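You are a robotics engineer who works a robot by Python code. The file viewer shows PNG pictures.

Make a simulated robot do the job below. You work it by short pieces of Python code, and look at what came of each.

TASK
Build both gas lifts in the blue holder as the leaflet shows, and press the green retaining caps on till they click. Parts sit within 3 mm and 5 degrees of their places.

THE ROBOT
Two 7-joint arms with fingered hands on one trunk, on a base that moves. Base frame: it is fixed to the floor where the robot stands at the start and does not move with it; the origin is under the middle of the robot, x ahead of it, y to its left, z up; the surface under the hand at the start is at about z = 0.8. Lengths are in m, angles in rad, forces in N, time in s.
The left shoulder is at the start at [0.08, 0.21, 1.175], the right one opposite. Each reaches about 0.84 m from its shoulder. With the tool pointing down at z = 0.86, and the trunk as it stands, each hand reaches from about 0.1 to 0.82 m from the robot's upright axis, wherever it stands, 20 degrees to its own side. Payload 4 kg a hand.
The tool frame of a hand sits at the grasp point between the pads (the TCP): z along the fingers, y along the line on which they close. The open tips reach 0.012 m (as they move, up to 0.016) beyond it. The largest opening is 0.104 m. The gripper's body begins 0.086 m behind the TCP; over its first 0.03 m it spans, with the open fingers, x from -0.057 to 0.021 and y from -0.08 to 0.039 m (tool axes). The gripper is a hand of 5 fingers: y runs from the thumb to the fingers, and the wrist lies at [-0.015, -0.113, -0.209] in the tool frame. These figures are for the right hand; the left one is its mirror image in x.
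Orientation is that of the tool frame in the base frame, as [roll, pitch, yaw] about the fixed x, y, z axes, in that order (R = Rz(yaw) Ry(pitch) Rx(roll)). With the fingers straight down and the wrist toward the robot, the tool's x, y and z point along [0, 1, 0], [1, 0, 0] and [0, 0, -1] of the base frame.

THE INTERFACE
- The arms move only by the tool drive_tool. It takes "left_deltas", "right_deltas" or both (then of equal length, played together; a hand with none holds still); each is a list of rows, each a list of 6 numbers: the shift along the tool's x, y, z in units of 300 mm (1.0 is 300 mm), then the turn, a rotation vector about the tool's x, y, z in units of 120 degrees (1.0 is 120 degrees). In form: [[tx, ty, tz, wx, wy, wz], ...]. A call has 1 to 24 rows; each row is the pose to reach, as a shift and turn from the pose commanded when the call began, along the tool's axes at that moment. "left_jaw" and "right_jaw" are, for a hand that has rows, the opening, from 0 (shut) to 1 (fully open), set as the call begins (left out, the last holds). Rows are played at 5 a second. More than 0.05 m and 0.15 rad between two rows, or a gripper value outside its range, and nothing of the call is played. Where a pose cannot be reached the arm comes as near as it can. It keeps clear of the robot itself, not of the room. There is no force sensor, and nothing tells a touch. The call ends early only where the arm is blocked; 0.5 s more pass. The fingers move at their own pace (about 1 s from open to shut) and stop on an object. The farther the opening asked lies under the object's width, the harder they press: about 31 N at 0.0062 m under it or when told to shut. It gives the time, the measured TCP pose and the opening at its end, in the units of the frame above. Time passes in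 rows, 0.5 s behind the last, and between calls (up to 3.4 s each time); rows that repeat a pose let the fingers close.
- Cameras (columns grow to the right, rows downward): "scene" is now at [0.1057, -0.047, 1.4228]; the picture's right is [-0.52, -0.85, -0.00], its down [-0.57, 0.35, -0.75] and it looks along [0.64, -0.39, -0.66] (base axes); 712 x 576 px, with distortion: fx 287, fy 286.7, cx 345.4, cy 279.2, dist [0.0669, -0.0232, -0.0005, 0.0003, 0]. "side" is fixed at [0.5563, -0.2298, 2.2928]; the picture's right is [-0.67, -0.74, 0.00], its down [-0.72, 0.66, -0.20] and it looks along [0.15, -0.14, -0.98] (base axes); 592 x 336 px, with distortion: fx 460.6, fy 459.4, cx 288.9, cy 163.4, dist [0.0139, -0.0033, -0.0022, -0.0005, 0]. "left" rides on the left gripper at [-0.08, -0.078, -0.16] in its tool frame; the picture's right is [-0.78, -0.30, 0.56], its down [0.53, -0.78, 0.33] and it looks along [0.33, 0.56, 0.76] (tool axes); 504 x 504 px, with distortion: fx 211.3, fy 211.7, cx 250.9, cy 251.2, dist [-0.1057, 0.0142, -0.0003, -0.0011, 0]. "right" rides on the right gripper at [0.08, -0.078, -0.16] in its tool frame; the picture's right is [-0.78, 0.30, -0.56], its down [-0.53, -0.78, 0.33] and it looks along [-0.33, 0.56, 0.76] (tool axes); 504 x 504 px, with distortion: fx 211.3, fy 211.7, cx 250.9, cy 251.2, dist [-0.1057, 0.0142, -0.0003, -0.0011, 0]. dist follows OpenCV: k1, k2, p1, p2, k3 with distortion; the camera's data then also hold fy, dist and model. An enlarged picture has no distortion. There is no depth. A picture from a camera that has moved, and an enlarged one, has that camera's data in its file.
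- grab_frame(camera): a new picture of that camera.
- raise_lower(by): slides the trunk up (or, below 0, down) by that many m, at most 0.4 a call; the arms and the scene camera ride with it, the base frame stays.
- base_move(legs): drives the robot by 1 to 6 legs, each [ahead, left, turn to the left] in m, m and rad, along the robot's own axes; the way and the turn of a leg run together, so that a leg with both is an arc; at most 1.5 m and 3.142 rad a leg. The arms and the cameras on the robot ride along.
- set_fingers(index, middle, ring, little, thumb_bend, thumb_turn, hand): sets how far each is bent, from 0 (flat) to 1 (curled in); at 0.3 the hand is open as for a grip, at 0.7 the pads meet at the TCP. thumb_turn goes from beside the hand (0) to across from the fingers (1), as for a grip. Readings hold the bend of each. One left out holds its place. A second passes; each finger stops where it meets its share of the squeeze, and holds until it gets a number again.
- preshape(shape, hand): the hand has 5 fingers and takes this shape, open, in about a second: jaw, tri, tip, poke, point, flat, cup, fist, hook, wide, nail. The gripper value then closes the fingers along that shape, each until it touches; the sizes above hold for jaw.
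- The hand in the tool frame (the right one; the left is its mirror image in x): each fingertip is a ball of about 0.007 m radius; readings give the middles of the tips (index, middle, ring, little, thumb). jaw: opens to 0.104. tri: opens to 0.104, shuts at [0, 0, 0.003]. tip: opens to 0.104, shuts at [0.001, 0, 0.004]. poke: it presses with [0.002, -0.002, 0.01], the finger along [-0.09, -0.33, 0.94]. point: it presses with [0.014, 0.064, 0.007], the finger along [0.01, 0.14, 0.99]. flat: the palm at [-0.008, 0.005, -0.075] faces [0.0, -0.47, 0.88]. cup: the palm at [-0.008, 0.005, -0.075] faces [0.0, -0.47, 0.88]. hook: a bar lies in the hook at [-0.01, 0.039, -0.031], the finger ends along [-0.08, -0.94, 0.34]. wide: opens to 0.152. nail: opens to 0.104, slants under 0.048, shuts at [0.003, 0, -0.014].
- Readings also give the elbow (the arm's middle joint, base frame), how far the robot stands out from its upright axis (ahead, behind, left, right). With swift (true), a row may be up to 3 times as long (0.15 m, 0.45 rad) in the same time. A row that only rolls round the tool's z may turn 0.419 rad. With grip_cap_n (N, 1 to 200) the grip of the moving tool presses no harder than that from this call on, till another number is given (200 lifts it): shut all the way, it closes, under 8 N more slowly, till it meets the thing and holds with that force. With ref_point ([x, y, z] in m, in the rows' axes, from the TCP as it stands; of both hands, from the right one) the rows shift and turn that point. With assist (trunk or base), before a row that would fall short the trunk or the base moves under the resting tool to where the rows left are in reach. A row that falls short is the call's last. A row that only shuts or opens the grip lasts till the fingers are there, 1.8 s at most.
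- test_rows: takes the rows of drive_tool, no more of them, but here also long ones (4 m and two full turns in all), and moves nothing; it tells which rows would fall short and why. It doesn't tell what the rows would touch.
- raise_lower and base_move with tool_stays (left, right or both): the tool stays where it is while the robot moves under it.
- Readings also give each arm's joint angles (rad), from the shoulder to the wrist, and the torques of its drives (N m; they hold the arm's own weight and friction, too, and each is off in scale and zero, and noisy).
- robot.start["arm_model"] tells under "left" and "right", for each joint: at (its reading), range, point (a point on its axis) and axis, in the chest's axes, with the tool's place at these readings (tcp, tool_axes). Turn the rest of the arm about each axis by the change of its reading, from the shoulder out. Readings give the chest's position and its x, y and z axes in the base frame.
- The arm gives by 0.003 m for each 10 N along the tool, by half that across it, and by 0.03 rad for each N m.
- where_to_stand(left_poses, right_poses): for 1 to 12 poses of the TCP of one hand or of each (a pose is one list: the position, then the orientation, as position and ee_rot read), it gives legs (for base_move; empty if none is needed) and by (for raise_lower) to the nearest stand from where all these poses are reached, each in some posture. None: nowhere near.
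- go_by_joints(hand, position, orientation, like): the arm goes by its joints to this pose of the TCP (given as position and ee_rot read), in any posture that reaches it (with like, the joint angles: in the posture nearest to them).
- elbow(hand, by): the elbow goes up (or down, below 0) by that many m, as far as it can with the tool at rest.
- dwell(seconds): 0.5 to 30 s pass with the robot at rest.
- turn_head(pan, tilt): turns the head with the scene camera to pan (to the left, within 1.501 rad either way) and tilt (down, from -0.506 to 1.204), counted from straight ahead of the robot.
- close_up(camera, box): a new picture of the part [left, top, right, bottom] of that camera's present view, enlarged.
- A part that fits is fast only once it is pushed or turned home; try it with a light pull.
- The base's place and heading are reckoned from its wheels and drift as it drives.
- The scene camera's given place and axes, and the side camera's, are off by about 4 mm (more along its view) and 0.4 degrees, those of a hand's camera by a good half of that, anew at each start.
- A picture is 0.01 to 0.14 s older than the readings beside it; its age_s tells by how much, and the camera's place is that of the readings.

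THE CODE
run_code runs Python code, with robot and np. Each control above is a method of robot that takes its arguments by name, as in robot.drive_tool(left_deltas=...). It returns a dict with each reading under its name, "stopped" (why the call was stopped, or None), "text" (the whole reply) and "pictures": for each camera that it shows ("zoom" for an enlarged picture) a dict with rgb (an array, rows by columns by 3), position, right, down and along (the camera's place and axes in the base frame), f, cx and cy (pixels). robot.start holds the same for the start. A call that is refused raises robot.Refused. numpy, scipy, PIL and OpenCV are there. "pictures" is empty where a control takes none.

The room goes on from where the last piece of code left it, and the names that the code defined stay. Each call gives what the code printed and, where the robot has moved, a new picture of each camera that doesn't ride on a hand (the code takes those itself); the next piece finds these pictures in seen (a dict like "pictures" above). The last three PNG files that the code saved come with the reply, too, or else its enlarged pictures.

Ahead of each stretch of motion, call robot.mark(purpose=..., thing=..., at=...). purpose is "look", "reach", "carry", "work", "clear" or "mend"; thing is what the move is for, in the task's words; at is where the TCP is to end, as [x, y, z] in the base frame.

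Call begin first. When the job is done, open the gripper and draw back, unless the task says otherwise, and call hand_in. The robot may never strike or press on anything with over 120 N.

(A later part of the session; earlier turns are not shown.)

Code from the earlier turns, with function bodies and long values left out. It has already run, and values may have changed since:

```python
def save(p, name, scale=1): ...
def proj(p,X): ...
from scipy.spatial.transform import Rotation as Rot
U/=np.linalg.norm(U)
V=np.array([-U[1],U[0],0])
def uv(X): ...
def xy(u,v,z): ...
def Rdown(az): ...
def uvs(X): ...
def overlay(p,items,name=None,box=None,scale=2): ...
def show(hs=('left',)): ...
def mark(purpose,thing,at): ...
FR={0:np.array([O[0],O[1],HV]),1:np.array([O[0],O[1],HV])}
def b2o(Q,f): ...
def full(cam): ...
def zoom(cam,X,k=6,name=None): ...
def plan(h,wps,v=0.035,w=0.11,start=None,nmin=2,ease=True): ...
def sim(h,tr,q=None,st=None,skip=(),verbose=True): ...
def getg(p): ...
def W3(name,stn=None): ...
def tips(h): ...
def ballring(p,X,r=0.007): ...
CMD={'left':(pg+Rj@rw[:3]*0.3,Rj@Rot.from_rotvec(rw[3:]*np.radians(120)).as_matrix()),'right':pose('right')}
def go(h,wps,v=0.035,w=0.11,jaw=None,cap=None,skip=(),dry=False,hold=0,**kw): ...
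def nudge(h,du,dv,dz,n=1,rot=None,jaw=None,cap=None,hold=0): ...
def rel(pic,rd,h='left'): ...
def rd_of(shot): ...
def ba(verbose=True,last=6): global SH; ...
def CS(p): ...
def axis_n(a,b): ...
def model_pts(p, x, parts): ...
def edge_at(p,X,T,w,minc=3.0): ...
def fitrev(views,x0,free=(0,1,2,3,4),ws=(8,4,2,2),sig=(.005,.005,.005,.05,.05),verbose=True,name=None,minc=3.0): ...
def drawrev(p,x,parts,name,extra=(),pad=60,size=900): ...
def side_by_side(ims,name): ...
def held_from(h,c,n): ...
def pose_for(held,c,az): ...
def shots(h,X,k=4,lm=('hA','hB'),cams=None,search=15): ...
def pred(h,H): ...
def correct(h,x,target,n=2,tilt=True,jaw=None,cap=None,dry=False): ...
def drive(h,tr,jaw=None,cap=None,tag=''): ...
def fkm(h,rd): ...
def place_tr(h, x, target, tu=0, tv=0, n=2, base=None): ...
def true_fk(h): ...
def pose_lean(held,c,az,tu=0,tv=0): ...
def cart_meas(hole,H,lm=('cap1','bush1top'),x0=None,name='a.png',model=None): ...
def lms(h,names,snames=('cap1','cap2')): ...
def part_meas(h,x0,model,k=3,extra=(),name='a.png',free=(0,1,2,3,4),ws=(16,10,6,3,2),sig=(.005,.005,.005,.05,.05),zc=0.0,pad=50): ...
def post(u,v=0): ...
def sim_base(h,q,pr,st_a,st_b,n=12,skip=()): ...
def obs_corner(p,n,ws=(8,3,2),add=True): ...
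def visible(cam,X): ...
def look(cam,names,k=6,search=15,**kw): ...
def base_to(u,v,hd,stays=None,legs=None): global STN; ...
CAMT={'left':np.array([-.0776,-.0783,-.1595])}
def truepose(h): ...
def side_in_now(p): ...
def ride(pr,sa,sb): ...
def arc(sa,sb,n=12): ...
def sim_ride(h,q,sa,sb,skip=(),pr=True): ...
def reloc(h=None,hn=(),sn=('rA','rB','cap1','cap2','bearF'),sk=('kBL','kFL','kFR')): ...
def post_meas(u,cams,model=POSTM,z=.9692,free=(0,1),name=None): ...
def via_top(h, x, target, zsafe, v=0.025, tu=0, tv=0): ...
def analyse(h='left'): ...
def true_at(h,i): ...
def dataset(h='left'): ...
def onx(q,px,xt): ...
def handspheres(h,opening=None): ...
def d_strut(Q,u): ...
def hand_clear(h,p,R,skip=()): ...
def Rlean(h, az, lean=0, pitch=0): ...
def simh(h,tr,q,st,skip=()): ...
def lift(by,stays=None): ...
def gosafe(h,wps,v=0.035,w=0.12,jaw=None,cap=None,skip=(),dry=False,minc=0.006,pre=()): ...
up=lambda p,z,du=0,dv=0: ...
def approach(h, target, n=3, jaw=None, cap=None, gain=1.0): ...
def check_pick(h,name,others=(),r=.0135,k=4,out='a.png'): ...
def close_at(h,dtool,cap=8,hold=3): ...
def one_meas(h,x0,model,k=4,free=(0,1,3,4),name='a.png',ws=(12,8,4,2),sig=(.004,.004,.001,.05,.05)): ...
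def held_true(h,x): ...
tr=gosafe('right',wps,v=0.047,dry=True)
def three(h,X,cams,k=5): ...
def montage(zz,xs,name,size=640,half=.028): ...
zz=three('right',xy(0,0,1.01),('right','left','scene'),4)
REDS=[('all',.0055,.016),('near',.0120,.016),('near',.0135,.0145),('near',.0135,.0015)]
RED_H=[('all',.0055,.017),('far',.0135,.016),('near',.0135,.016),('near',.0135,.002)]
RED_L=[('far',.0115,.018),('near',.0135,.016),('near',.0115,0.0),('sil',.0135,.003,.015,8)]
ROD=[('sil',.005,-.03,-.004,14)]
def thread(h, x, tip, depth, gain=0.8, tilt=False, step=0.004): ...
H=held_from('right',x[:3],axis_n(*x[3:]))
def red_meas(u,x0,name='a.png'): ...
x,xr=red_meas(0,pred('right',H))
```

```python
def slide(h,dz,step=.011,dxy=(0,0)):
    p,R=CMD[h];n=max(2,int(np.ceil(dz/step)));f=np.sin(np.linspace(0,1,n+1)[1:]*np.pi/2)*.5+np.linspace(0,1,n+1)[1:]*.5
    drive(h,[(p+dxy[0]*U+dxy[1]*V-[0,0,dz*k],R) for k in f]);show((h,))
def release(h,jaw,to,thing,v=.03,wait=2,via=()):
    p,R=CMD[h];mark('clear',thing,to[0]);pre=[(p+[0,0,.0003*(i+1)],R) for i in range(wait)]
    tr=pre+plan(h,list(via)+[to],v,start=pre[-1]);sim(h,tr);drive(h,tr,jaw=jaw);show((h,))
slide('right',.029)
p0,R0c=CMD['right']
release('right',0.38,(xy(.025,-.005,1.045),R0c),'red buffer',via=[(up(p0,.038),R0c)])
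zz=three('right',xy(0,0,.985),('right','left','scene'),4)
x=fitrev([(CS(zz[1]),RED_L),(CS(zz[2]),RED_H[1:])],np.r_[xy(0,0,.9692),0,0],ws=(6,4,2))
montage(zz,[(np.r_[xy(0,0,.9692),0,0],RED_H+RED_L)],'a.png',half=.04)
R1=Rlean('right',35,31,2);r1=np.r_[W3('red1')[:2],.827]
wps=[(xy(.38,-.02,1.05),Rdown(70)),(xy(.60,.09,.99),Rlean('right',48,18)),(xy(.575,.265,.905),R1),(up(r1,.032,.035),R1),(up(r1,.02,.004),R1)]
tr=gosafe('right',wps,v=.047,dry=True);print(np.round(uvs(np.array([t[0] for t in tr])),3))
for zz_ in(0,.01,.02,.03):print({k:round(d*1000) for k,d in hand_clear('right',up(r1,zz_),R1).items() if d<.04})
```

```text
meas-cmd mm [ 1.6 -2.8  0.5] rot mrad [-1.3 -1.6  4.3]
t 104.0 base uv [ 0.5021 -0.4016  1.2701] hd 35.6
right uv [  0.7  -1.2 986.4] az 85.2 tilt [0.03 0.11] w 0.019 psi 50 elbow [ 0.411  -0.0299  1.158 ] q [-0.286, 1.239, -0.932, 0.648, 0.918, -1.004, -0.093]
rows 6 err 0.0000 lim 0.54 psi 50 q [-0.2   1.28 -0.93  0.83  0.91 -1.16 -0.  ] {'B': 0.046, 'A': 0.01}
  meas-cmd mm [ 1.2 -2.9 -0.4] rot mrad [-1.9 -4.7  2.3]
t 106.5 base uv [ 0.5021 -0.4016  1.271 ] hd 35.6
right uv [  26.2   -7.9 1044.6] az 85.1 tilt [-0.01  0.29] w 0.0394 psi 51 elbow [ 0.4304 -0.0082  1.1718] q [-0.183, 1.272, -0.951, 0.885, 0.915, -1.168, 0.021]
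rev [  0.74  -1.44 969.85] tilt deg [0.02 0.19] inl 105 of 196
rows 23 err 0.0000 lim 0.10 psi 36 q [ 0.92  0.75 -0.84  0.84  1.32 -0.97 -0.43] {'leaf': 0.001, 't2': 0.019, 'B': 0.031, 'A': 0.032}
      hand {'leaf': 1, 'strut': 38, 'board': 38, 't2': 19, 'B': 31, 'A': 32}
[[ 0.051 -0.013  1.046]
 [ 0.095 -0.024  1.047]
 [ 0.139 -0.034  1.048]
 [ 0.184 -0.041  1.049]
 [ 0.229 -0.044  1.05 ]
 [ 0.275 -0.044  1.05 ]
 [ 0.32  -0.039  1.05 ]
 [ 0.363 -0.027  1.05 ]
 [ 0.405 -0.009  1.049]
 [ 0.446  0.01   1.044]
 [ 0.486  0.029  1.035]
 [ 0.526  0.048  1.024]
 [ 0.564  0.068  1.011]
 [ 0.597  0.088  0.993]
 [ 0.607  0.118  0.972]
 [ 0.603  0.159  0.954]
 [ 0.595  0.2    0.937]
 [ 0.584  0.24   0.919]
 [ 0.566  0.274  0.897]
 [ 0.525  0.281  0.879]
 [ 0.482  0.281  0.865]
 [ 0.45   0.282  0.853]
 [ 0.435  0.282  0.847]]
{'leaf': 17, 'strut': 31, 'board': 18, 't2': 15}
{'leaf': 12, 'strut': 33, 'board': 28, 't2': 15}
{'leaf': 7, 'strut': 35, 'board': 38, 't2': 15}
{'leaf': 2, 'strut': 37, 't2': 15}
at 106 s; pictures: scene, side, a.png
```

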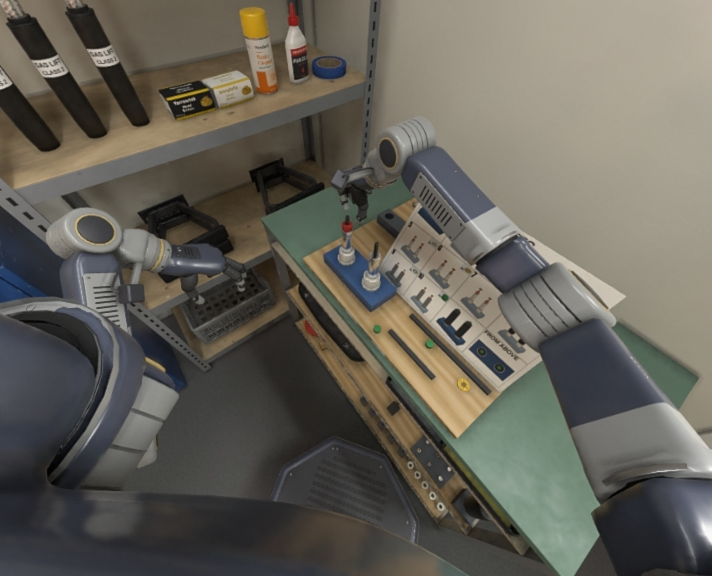

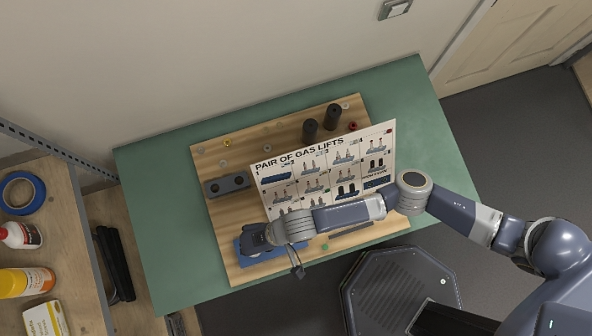

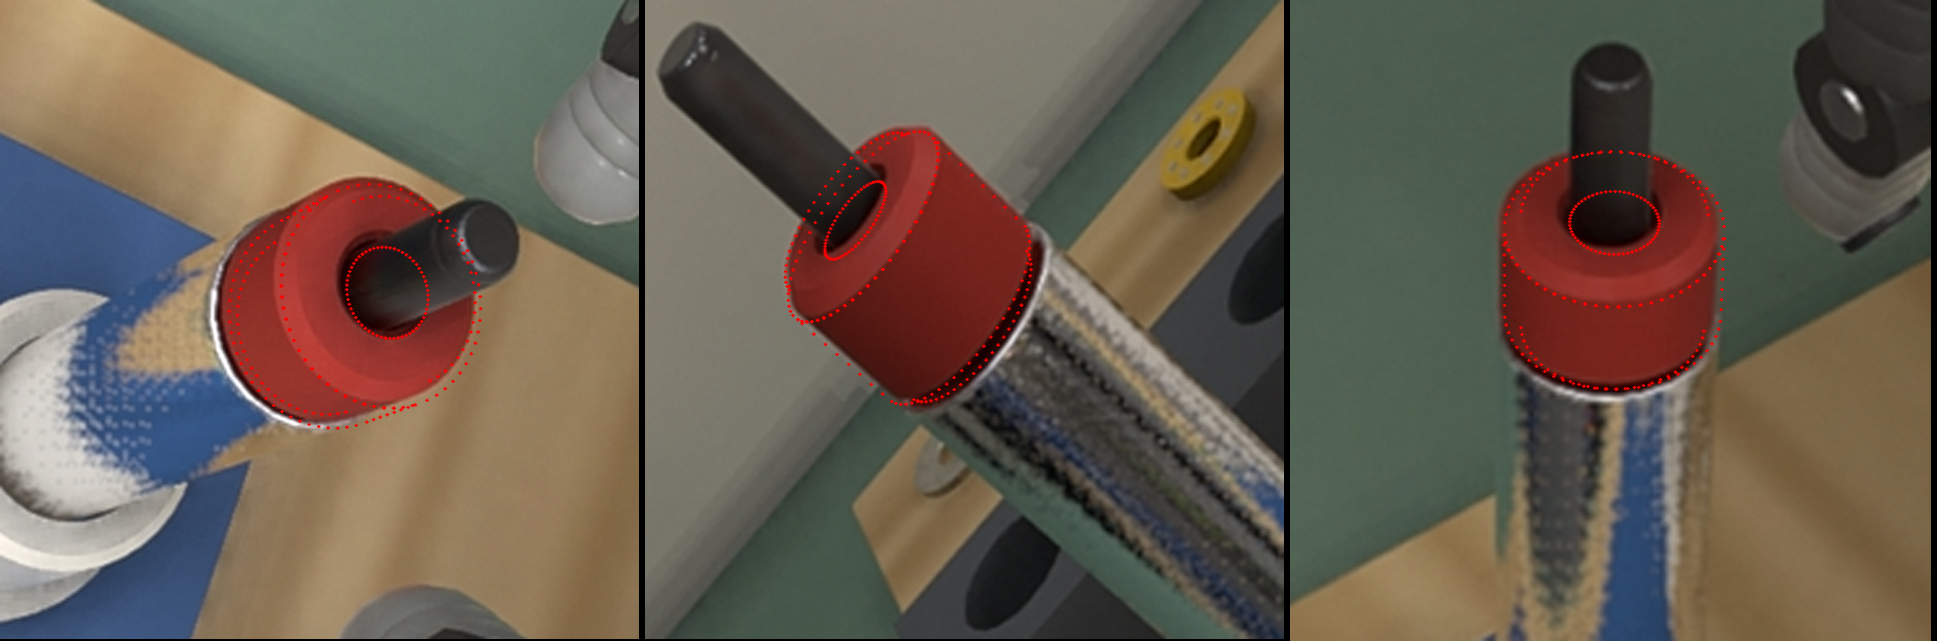

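```python
wps=[(xy(.38,-.02,1.05),Rdown(70)),(xy(.605,.10,.985),Rlean('right',48,18)),(xy(.585,.29,.89),R1),(up(r1,.024,.065,.038),R1),(up(r1,.012,.018,.013),R1)]
tr=gosafe('right',wps,v=.048,dry=True);print(np.round(uvs(np.array([t[0] for t in tr]))[-10:],3))
assert min(min(hand_clear('right',p,R).values()) for p,R in tr)>.012 and len(tr)<=24
mark('reach','second red buffer',r1)
drive('right',tr);show(('right',))
d=check_pick('right','red1',('t2','t1','w4'),k=3);save(full('right'),'b.png',2)
zs=zoom('side',b2o([.45,.27,.9],FR[0])[0],5,'c.png')
```

```text
rows 23 err 0.0000 lim 0.11 psi 36 q [ 0.9   0.79 -0.81  0.73  1.37 -0.97 -0.52] {'leaf': 0.026, 't2': 0.033, 'B': 0.032, 'A': 0.033}
      hand {'leaf': 26, 'board': 30, 't2': 33, 'B': 32, 'A': 33}
[[0.607 0.102 0.983]
 [0.615 0.14  0.961]
 [0.612 0.182 0.942]
 [0.604 0.224 0.923]
 [0.594 0.265 0.904]
 [0.576 0.302 0.882]
 [0.537 0.32  0.865]
 [0.493 0.318 0.85 ]
 [0.463 0.303 0.842]
 [0.449 0.295 0.839]]
  meas-cmd mm [ 1.1  2.7 -3.6] rot mrad [-2.4 -3.7 -1. ]
t 112.0 base uv [ 0.5021 -0.4016  1.2716] hd 35.6
right uv [450.5 297.4 835.4] az 33.9 tilt [-25.29 -15.04] w 0.0394 psi 30 elbow [ 0.6842 -0.0282  1.0464] q [0.859, 0.77, -0.688, 0.714, 1.29, -1.004, -0.546]
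right red1 off mm [ 1.24 -0.29] d 10.96 inl 0.78 
right t2 off mm [ 2.23 -0.74] d 10.97 inl 1.00 
right t1 off mm [ 3.67 -0.48] d 10.80 inl 1.00 
right w4 off mm [ 1.09 -0.11] d 11.74 inl 0.19 REJ
BA n 249 rms px 0.12 frame [ 0.6548 -0.1627 -0.4135] sd [0.5648 0.5823 1.2155]
('right', 51) true-given (tool axes) [-0.8  2.8  0.5] true cam in read tool [  79.4  -76.8 -159.7] rot [ 0.9 -0.7 -0.6]
true [451.8 298.4 835.5] part in tool [20.3 -2.7 17.4] tips [0.0006, 0.0271, 0.004] [0.0003, -0.0269, 0.0033]
at 112 s; pictures: scene, side, a.png, b.png, c.png
```

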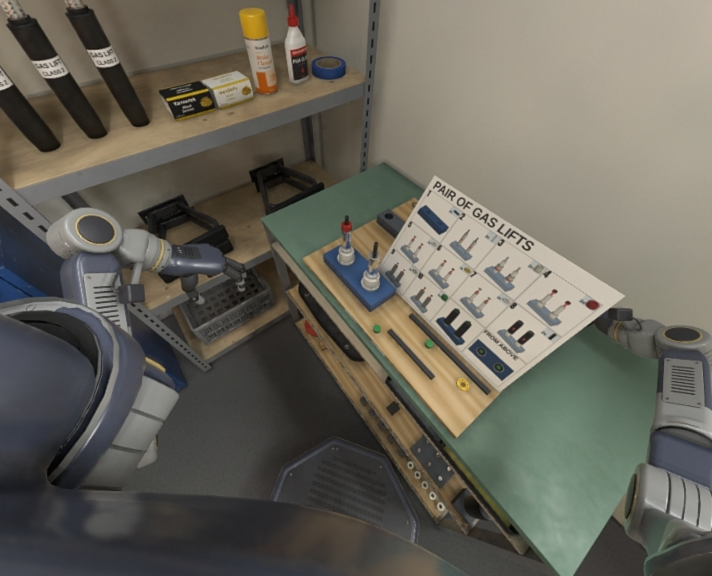

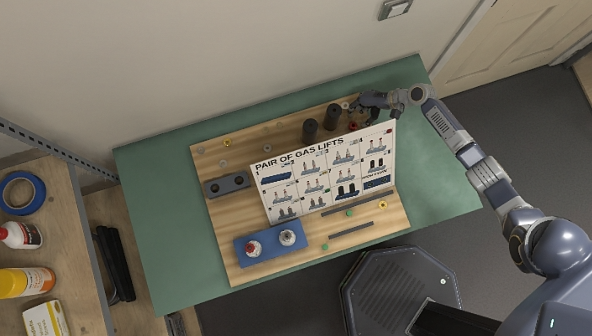

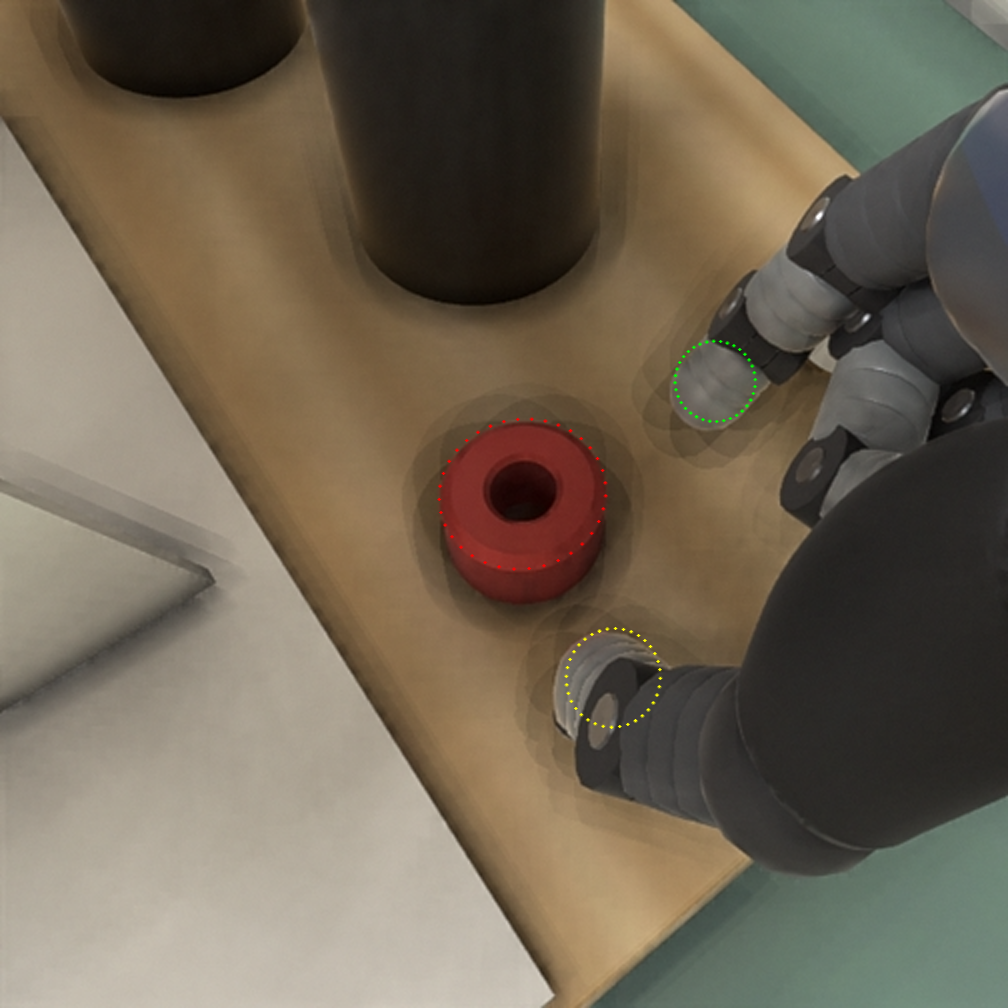

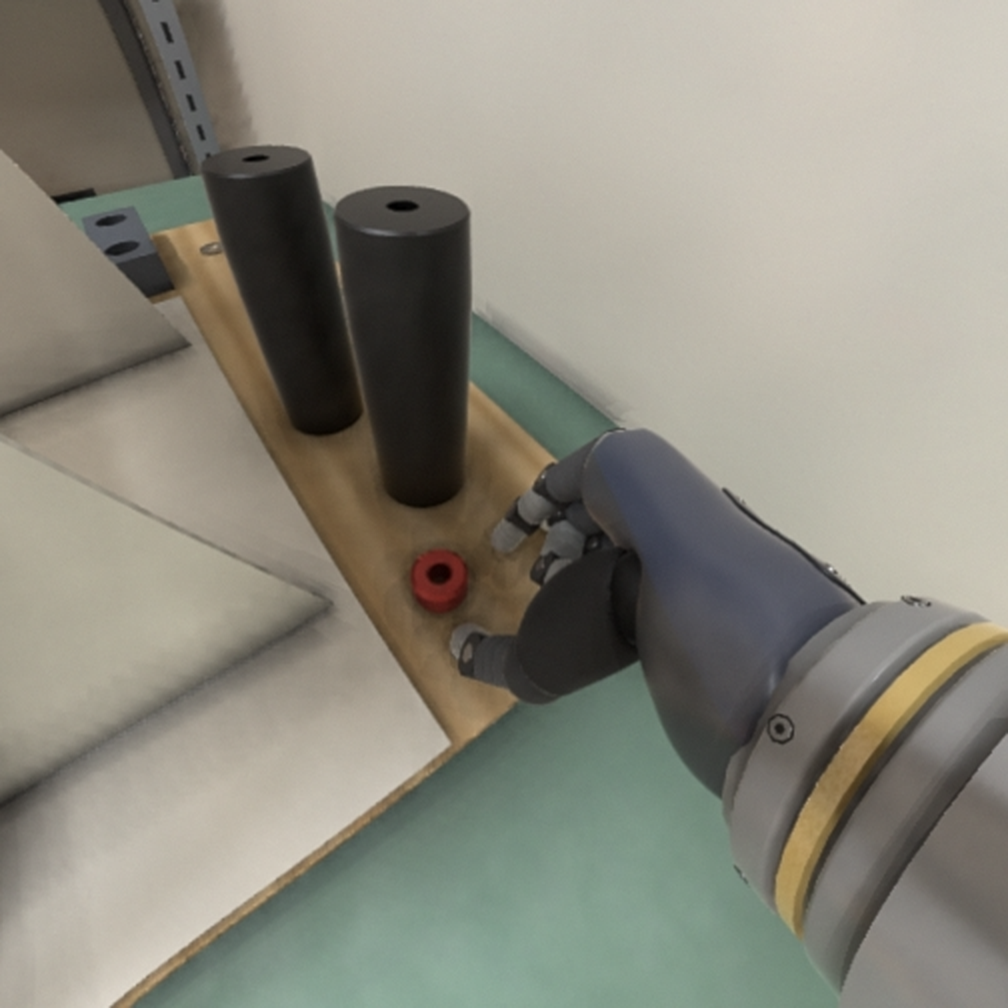

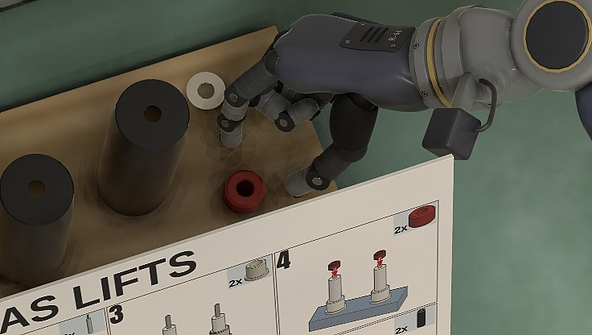

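```python
p,R=truepose('right');mid=np.array([.0005,-.0003,.0036]);goal=np.r_[W3('red1')[:2],.8242]
approach('right',goal-R@mid,n=3,gain=0.97)
d=check_pick('right','red1',('t2','t1','w4'),k=4)
p,R=truepose('right');print('goal - pinch (tool)',np.round(R.T@(goal-(p+R@mid))*1000,1),'base',np.round((uv(goal)-uv(p+R@mid))*1000,1))
```

```text
shift [-18.7 -15.3  -8.4]
  meas-cmd mm [-0.1  0.8 -0.5] rot mrad [-3.5 -3.1 -1.5]
t 112.8 base uv [ 0.5021 -0.4016  1.2719] hd 35.6
right uv [431.1 280.7 830.1] az 33.9 tilt [-25.23 -15.03] w 0.0394 psi 31 elbow [ 0.685  -0.0419  1.0357] q [0.869, 0.721, -0.749, 0.798, 1.272, -0.962, -0.48]
right red1 off mm [ 0.52 -0.35] d 10.96 inl 0.83 
right t2 off mm [-0.43  0.38] d 11.19 inl 1.00 
right t1 off mm [-1.43  0.13] d 11.07 inl 1.00 
right w4 off mm [-1.31  6.35] d 22.54 inl 0.11 REJ
BA n 252 rms px 0.12 frame [ 0.6548 -0.1627 -0.4136] sd [0.5515 0.5618 1.1986]
('right', 52) true-given (tool axes) [-1.1  3.   0.9] true cam in read tool [  79.6  -76.3 -159.3] rot [-0.2  0.4  0.2]
true [431.5 281.9 830.1] part in tool [ 0.6 -0.1 -0.4] tips [0.0006, 0.0271, 0.004] [0.0003, -0.0269, 0.0033]
goal - pinch (tool) [-3.3  0.1  1.6] base [ 1.5  1.3 -3. ]
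at 113 s; pictures: scene, side, a.png
```

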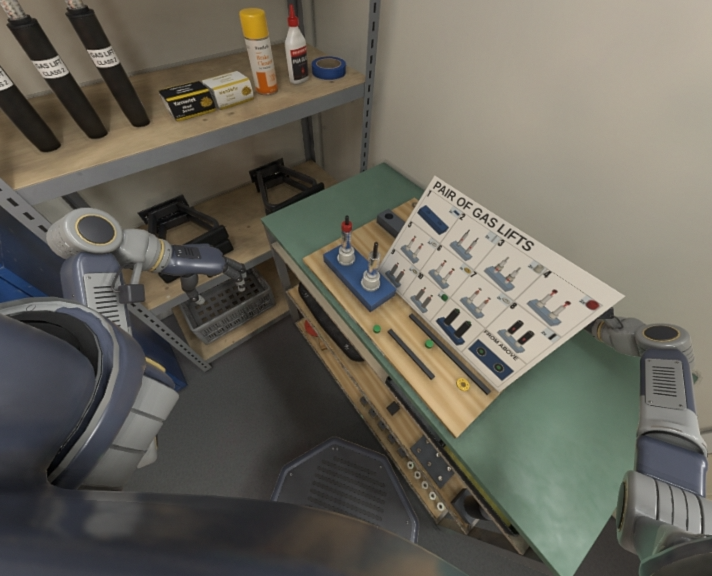

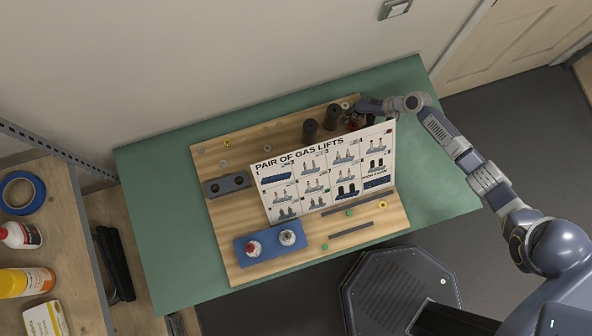

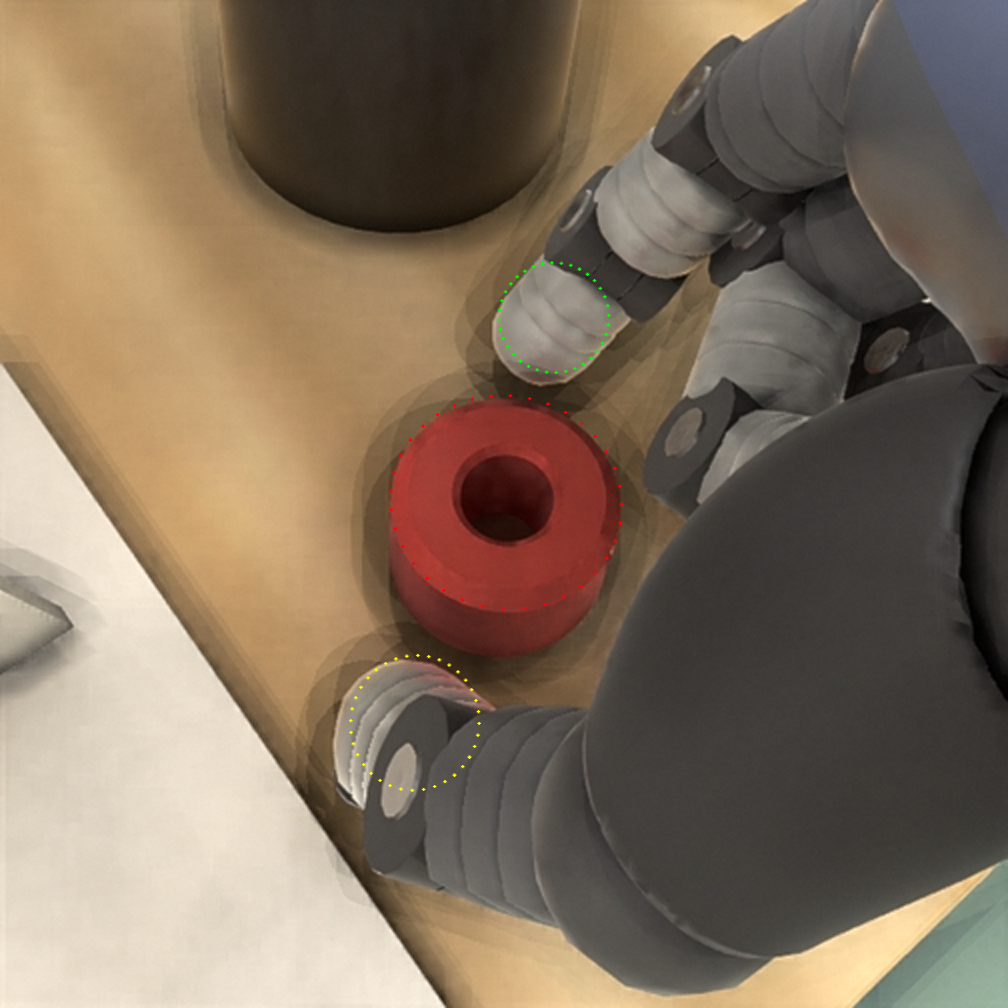

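```python
CAMT['right']=np.array([.0800,-.0763,-.1591])
close_at('right',[-2.7,0.3,1.4])
look('right',['t1','t2'],k=5,search=10);ba(False,last=1)
x=one_meas('right',np.r_[W3('red1')[:2],.8143,0,0],RED_H)
H=held_true('right',x);print(H)
p0,R0c=CMD['right'];Rt=Rlean('right',70,31,2)
def pose_like(held,c,Rn):
    n=Rn@held[1];R=Rot.from_rotvec(np.cross(n,[0,0,1.])).as_matrix()@Rn;return np.array(c)-R@held[0],R
pt,Rt=pose_like(H,xy(.11,0,1.019),Rt)
wps=[(up(p0,.012,.01,.008),R0c),(up(p0,.024,.065,.038),R0c),(xy(.59,.28,.895),R0c),(xy(.61,.10,.985),Rlean('right',48,31)),(xy(.40,-.03,1.045),Rlean('right',62,31)),(up(pt,.015,.05),Rt),(pt,Rt)]
tr=gosafe('right',wps,v=.047,dry=True);print(np.round(uvs(np.array([t[0] for t in tr])),3))
```

```text
meas-cmd mm [ 1.7 -0.2 -0.2] rot mrad [-4.  -0.5  0.1]
t 114.1 base uv [ 0.5021 -0.4015  1.2714] hd 35.6
right uv [434.  281.  827.8] az 34.0 tilt [-25.13 -15.18] w 0.0203 psi 31 elbow [ 0.686  -0.0369  1.0359] q [0.869, 0.723, -0.747, 0.789, 1.276, -0.963, -0.489]
[-0.0003, 0.0143, 0.004] [0.0004, -0.0223, 0.0033]
right t1 off mm [ 1.91 -1.06] d 10.85 inl 1.00 
right t2 off mm [ 0.91 -0.73] d 11.04 inl 1.00 
BA n 254 rms px 0.12 frame [ 0.6547 -0.1627 -0.4136] sd [0.5432 0.5494 1.1909]
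('right', 53) true-given (tool axes) [-1.   3.1  0.6] true cam in read tool [  80.7  -76.2 -159.3] rot [ 0.6 -0.3  1.1]
rev [432.82 281.59 814.3 ] tilt deg [ 1.16 -5.03] inl 29 of 150
(array([-0.0065,  0.0005,  0.0125]), array([ 0.5362, -0.054 , -0.8423]))
rows 22 err 0.0000 lim 0.11 psi 44 q [ 0.17  1.04 -0.92  1.16  1.21 -1.18  0.29] {'leaf': 0.024, 'wall': 0.077, 't2': 0.034, 'B': 0.019, 'A': 0.072}
      hand {'leaf': 24, 'board': 34, 't2': 34, 'B': 19}
[[ 0.45   0.294  0.843]
 [ 0.491  0.316  0.85 ]
 [ 0.533  0.319  0.865]
 [ 0.572  0.3    0.882]
 [ 0.595  0.267  0.902]
 [ 0.606  0.227  0.922]
 [ 0.614  0.186  0.941]
 [ 0.618  0.144  0.961]
 [ 0.612  0.104  0.982]
 [ 0.583  0.075  1.003]
 [ 0.547  0.049  1.017]
 [ 0.508  0.026  1.028]
 [ 0.469  0.004  1.037]
 [ 0.428 -0.017  1.043]
 [ 0.385 -0.035  1.045]
 [ 0.339 -0.037  1.046]
 [ 0.294 -0.029  1.047]
 [ 0.249 -0.017  1.048]
 [ 0.204 -0.005  1.048]
 [ 0.159  0.001  1.048]
 [ 0.125  0.002  1.039]
 [ 0.11   0.001  1.033]]
at 114 s; pictures: scene, side, a.png
```

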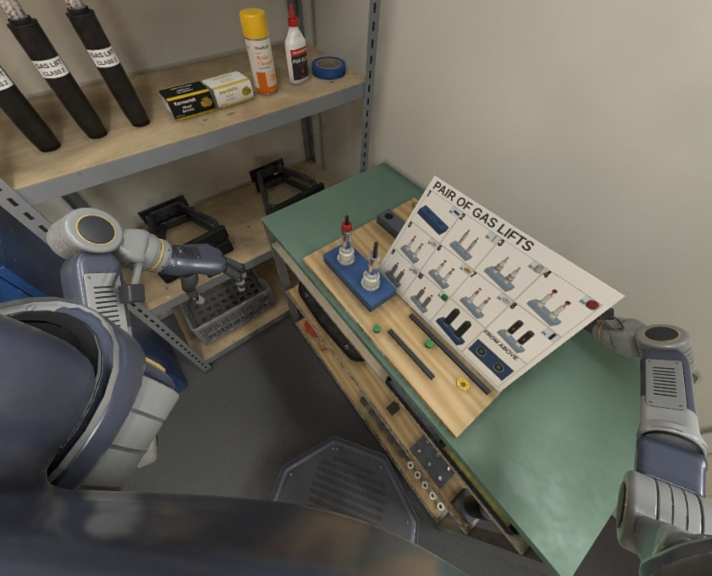

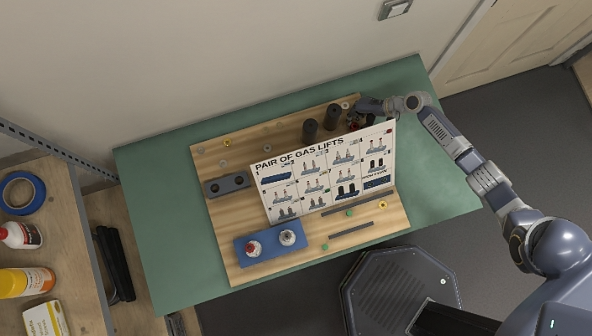

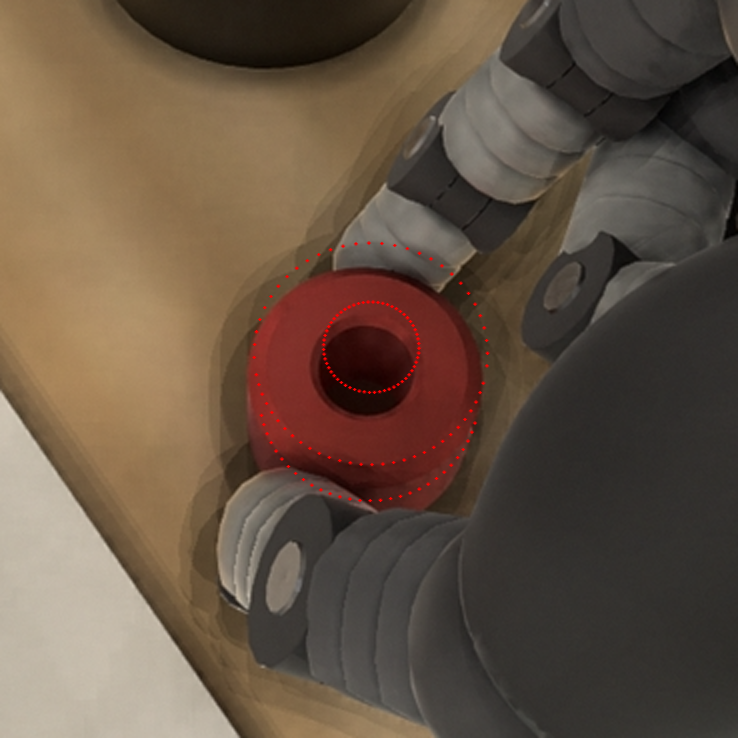

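```python
def fitrev_ms(views,x0,rad=.004,**kw):
    best_=None;vb=kw.pop('verbose',True)
    for d in[(0,0)]+[(rad*np.cos(a),rad*np.sin(a)) for a in np.radians(np.arange(0,360,60))]:
        xx=np.array(x0,float);xx[:2]+=d;xx=fitrev(views,xx,verbose=False,**kw);sc=0
        for p,parts in views:
            X,T=model_pts(p,xx,parts);e,nr,ok=edge_at(p,X,T,2);sc+=(ok&(abs(((proj(p,X)-e)*nr).sum(1))<.7)).sum()
        if best_ is None or sc>best_[0]:best_=(sc,xx)
    kw['ws']=(2,);return fitrev(views,best_[1],verbose=vb,**kw)
z=zoom('right',W3('red1'),4);getg(z);x=fitrev_ms([(CS(z),RED_H)],np.r_[W3('red1')[:2],.8143,0,0],free=(0,1,3,4),ws=(10,6,3,2));drawrev(CS(z),x,RED_H,'b.png',pad=120)
H=held_true('right',x);print(H)
pt,Rt=pose_like(H,xy(.11,0,1.019),Rlean('right',70,31,2))
wps=[(up(p0,.012,.01,.008),R0c),(up(p0,.024,.065,.038),R0c),(xy(.59,.28,.895),R0c),(xy(.61,.10,.985),Rlean('right',48,31)),(xy(.40,-.03,1.045),Rlean('right',62,31)),(up(pt,.015,.05),Rt),(pt,Rt)]
mark('carry','second red buffer',xy(.11,0,.99))
gosafe('right',wps,v=.046)
x,xr=red_meas(.11,pred('right',H))
```

```text
rev [434.9  278.23 814.3 ] tilt deg [ 0.9  -1.43] inl 113 of 150
(array([-0.0063, -0.0034,  0.0125]), array([ 0.5105,  0.0005, -0.8599]))
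rows 23 err 0.0000 lim 0.11 psi 44 q [ 0.18  1.03 -0.93  1.19  1.17 -1.13  0.28] {'leaf': 0.023, 'wall': 0.076, 't2': 0.033, 'B': 0.016, 'A': 0.07}
      hand {'leaf': 23, 'board': 34, 't2': 33, 'B': 16}
  meas-cmd mm [-1.7 -3.4 -1.8] rot mrad [-0.1  6.1  1.3]
t 119.3 base uv [ 0.5021 -0.4014  1.2701] hd 35.6
right uv [ 105.5   -1.4 1031.2] az 69.0 tilt [-10.35 -27.58] w 0.0194 psi 43 elbow [0.5348 0.0189 1.103 ] q [0.18, 1.014, -0.915, 1.215, 1.159, -1.148, 0.284]
right kFL off mm [0.9  0.59] 20 20 
rB fail
right kFR off mm [ 0.58 -0.14] 20 20 
right kBR off mm [ 0.86 -0.13] 20 20 
left cap1 off mm [1.33 0.15] d 18.46 inl 0.80 
left kFR off mm [1.45 0.19] 20 20 
left kFL off mm [ 1.32 -0.01] 20 20 
scene cap1 off mm [-0.5   0.39] d 18.55 inl 0.92 
scene kFR off mm [-0.52  0.33] 20 20 
scene kFL off mm [-0.45  0.44] 18 20 
BA n 263 rms px 0.12 frame [ 0.6548 -0.1628 -0.4136] sd [0.5206 0.5337 1.1504]
rev [ 109.36   -0.46 1018.22] tilt deg [-0.81  1.  ] inl 268 of 406
rev [ 109.47    0.24 1011.2 ] tilt deg [0. 0.] inl 34 of 94
at 119 s; pictures: scene, side, b.png, a.png
```

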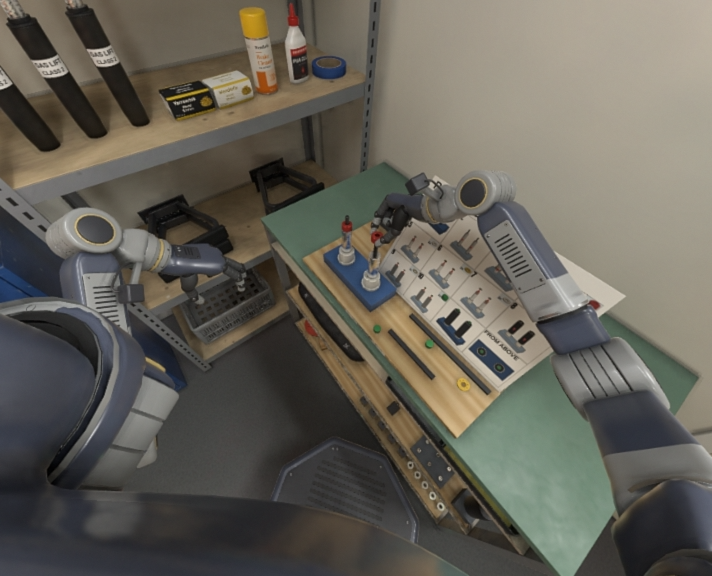

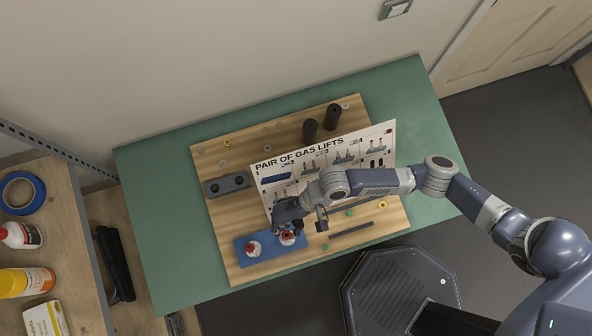

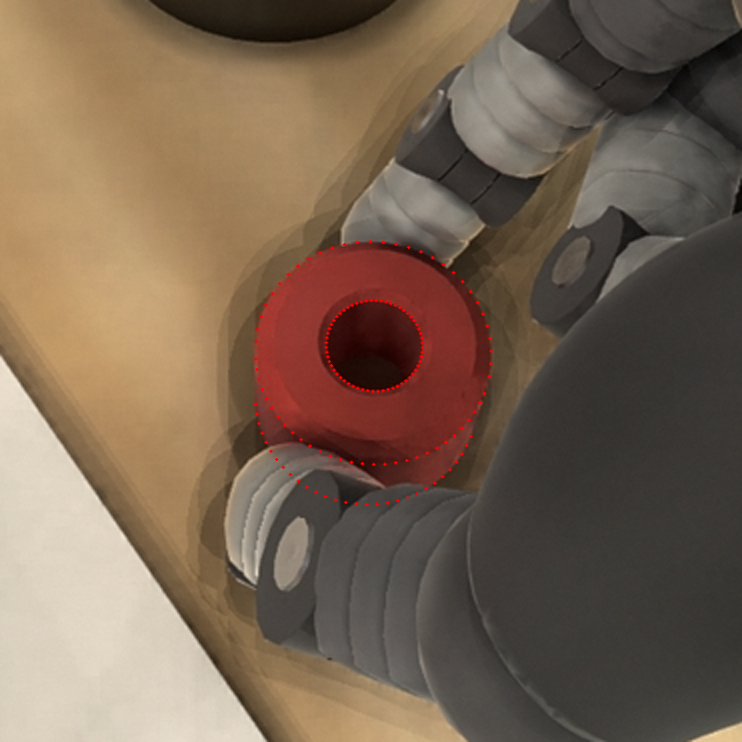

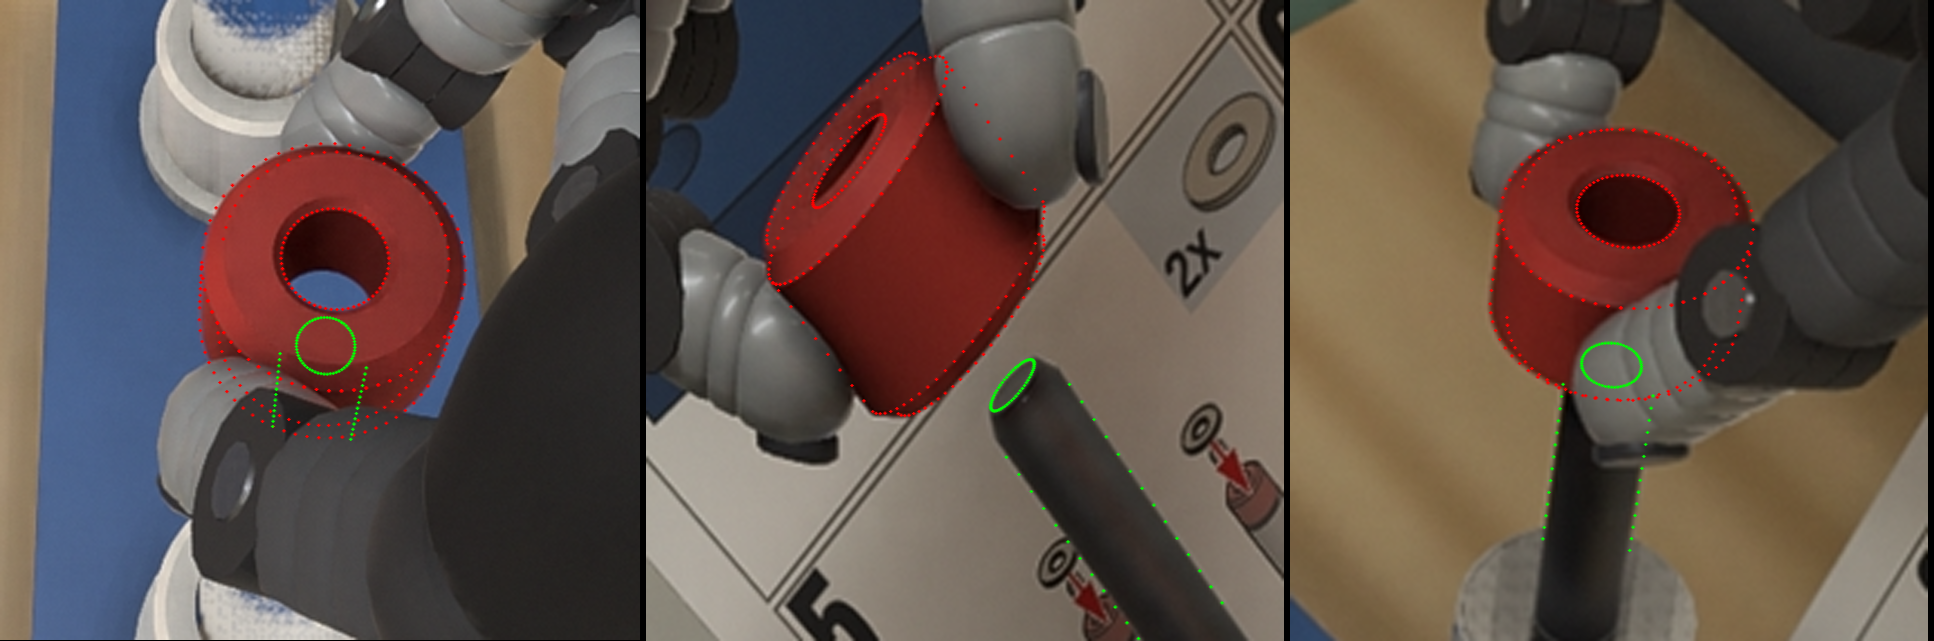

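```python
import inspect
mark('carry','second red buffer',CMD['right'][0]-[0,0,.044])
thread('right',x,xr[:3],.008)
x,xr=red_meas(.11,pred('right',H))
```

```text
meas-cmd mm [-0.2 -1.8 -0.2] rot mrad [-5.3 -4.2  3.2]
t 121.3 base uv [ 0.502  -0.4014  1.2701] hd 35.6
right uv [ 106.9    0.8 1017.7] az 69.2 tilt [-10.27 -27.03] w 0.0194 psi 42 elbow [0.5357 0.0126 1.0942] q [0.183, 0.99, -0.922, 1.208, 1.143, -1.127, 0.26]
right kFL off mm [-1.2  -0.91] 20 20 
rB fail
right kFR off mm [-0.02 -0.98] 20 19 
right kBR off mm [-0.98 -0.8 ] 20 19 
left cap1 off mm [1.35 0.19] d 18.50 inl 0.82 
left kFR off mm [1.39 0.17] 20 20 
left kFL off mm [ 1.25 -0.02] 20 20 
scene cap1 off mm [-0.5   0.22] d 18.54 inl 0.93 
scene kFR off mm [-0.5   0.17] 20 20 
scene kFL off mm [-0.49  0.18] 18 20 
BA n 272 rms px 0.16 frame [ 0.6548 -0.1628 -0.4135] sd [0.5072 0.524  1.1258]
  out ('right', 55) kFR [ 0.2318 -1.7618]
rev [ 109.68    1.46 1004.72] tilt deg [-1.08  0.88] inl 232 of 406
rev [ 109.73    1.45 1011.2 ] tilt deg [0. 0.] inl 30 of 94
at 121 s; pictures: scene, side, a.png
```

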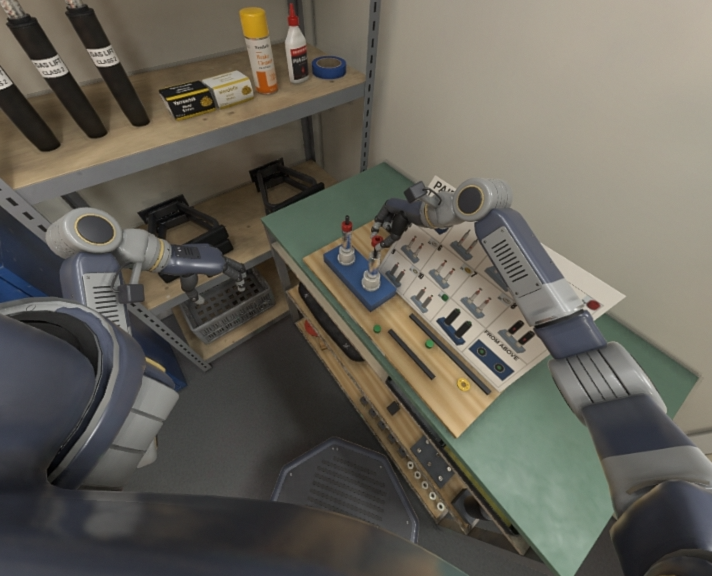

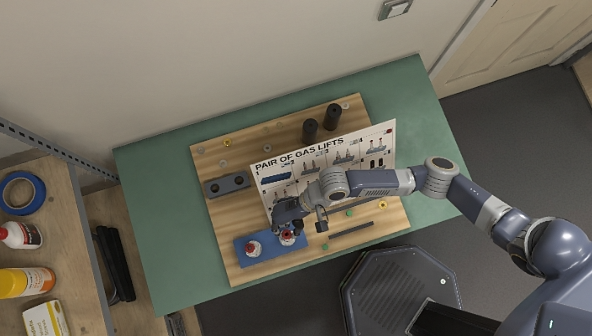

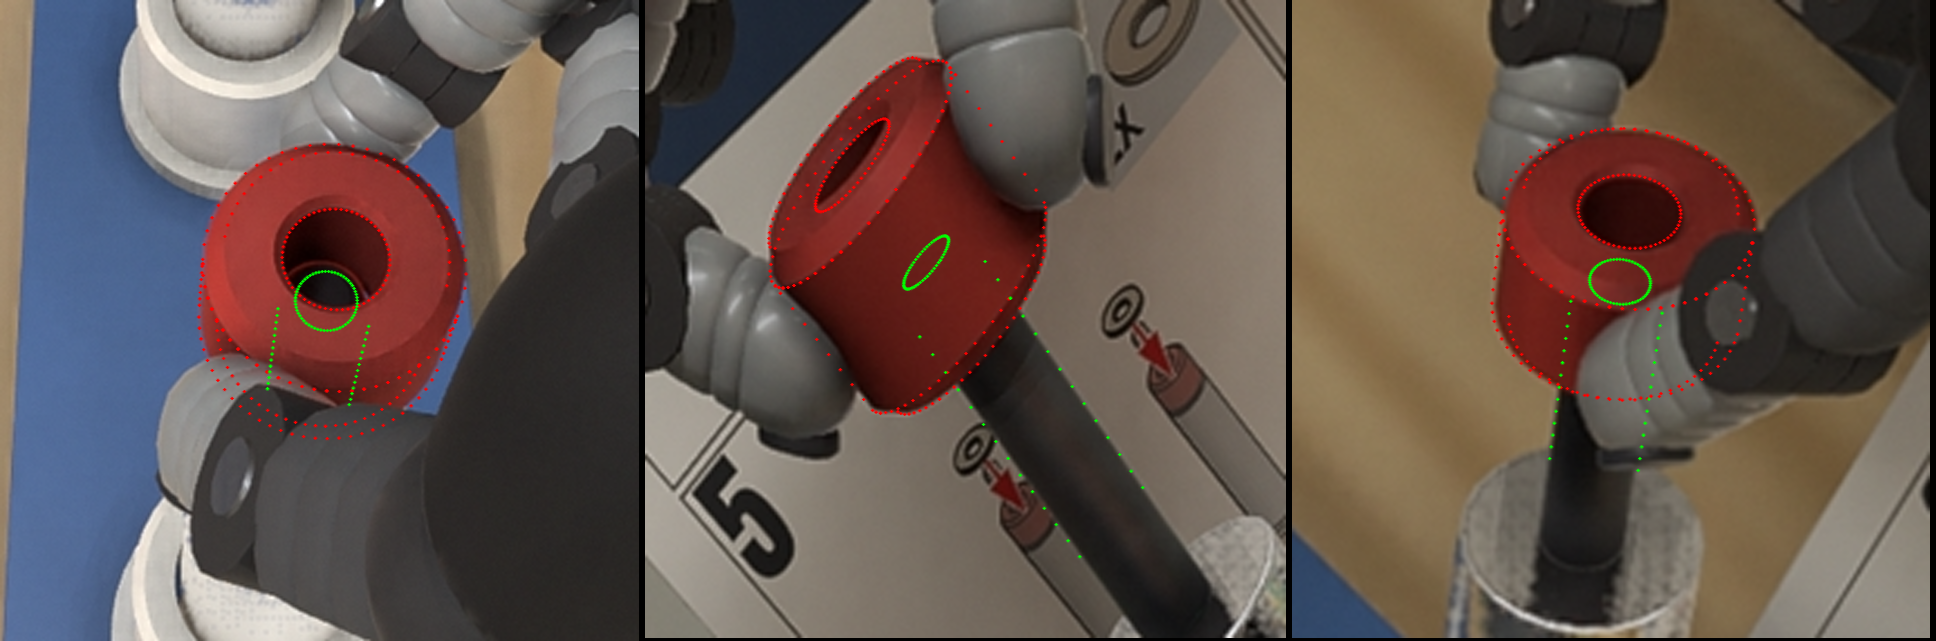

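```python
slide('right',.030,dxy=(0,-.0006))
p0,R0=CMD['right']
release('right',0.38,(up(p0,.058,.02,0),R0),'second red buffer',via=[(up(p0,.038),R0)])
x,xr=red_meas(.11,np.r_[xy(.11,0,.9692),0,0])
```

```text
meas-cmd mm [ 1.2 -2.3  0.2] rot mrad [-6.  -5.   4.1]
t 122.4 base uv [ 0.502  -0.4015  1.2701] hd 35.6
right uv [108.3  -0.4 988.1] az 69.2 tilt [-10.23 -26.99] w 0.0179 psi 41 elbow [0.5419 0.005  1.083 ] q [0.183, 0.934, -0.93, 1.183, 1.126, -1.08, 0.211]
rows 6 err 0.0000 lim 0.81 psi 42 q [ 0.23  1.01 -0.9   1.29  1.15 -1.2   0.3 ] {'leaf': 0.068, 'B': 0.008, 'A': 0.062}
  meas-cmd mm [ 2.8 -1.7 -0.2] rot mrad [-3.4 -4.7  2.1]
t 124.8 base uv [ 0.502  -0.4015  1.2706] hd 35.6
right uv [ 130.     0.2 1045.7] az 69.1 tilt [-10.4  -27.03] w 0.041 psi 42 elbow [0.5496 0.0199 1.0973] q [0.246, 1.002, -0.916, 1.318, 1.148, -1.203, 0.312]
right kFL off mm [-0.31 -0.98] 20 20 
rB fail
right kFR off mm [-0.07 -0.79] 20 13 
right kBR off mm [ 0.11 -0.59] 11 20 REJ
left cap1 off mm [1.27 0.16] d 18.45 inl 0.80 
left kFR off mm [1.3  0.25] 20 20 
left kFL off mm [1.18 0.06] 20 20 
scene cap1 off mm [-0.5   0.17] d 18.55 inl 0.92 
scene kFR off mm [-0.55  0.21] 20 20 
scene kFL off mm [-0.5   0.17] 18 20 
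BA n 280 rms px 0.16 frame [ 0.6548 -0.1627 -0.4134] sd [0.4981 0.5172 1.1092]
  out ('right', 55) kFR [ 0.2398 -1.7546]
rev [109.7   -0.04 969.02] tilt deg [-0.15  0.12] inl 199 of 406
rev [ 109.3     0.79 1011.2 ] tilt deg [0. 0.] inl 31 of 94
at 125 s; pictures: scene, side, a.png
```

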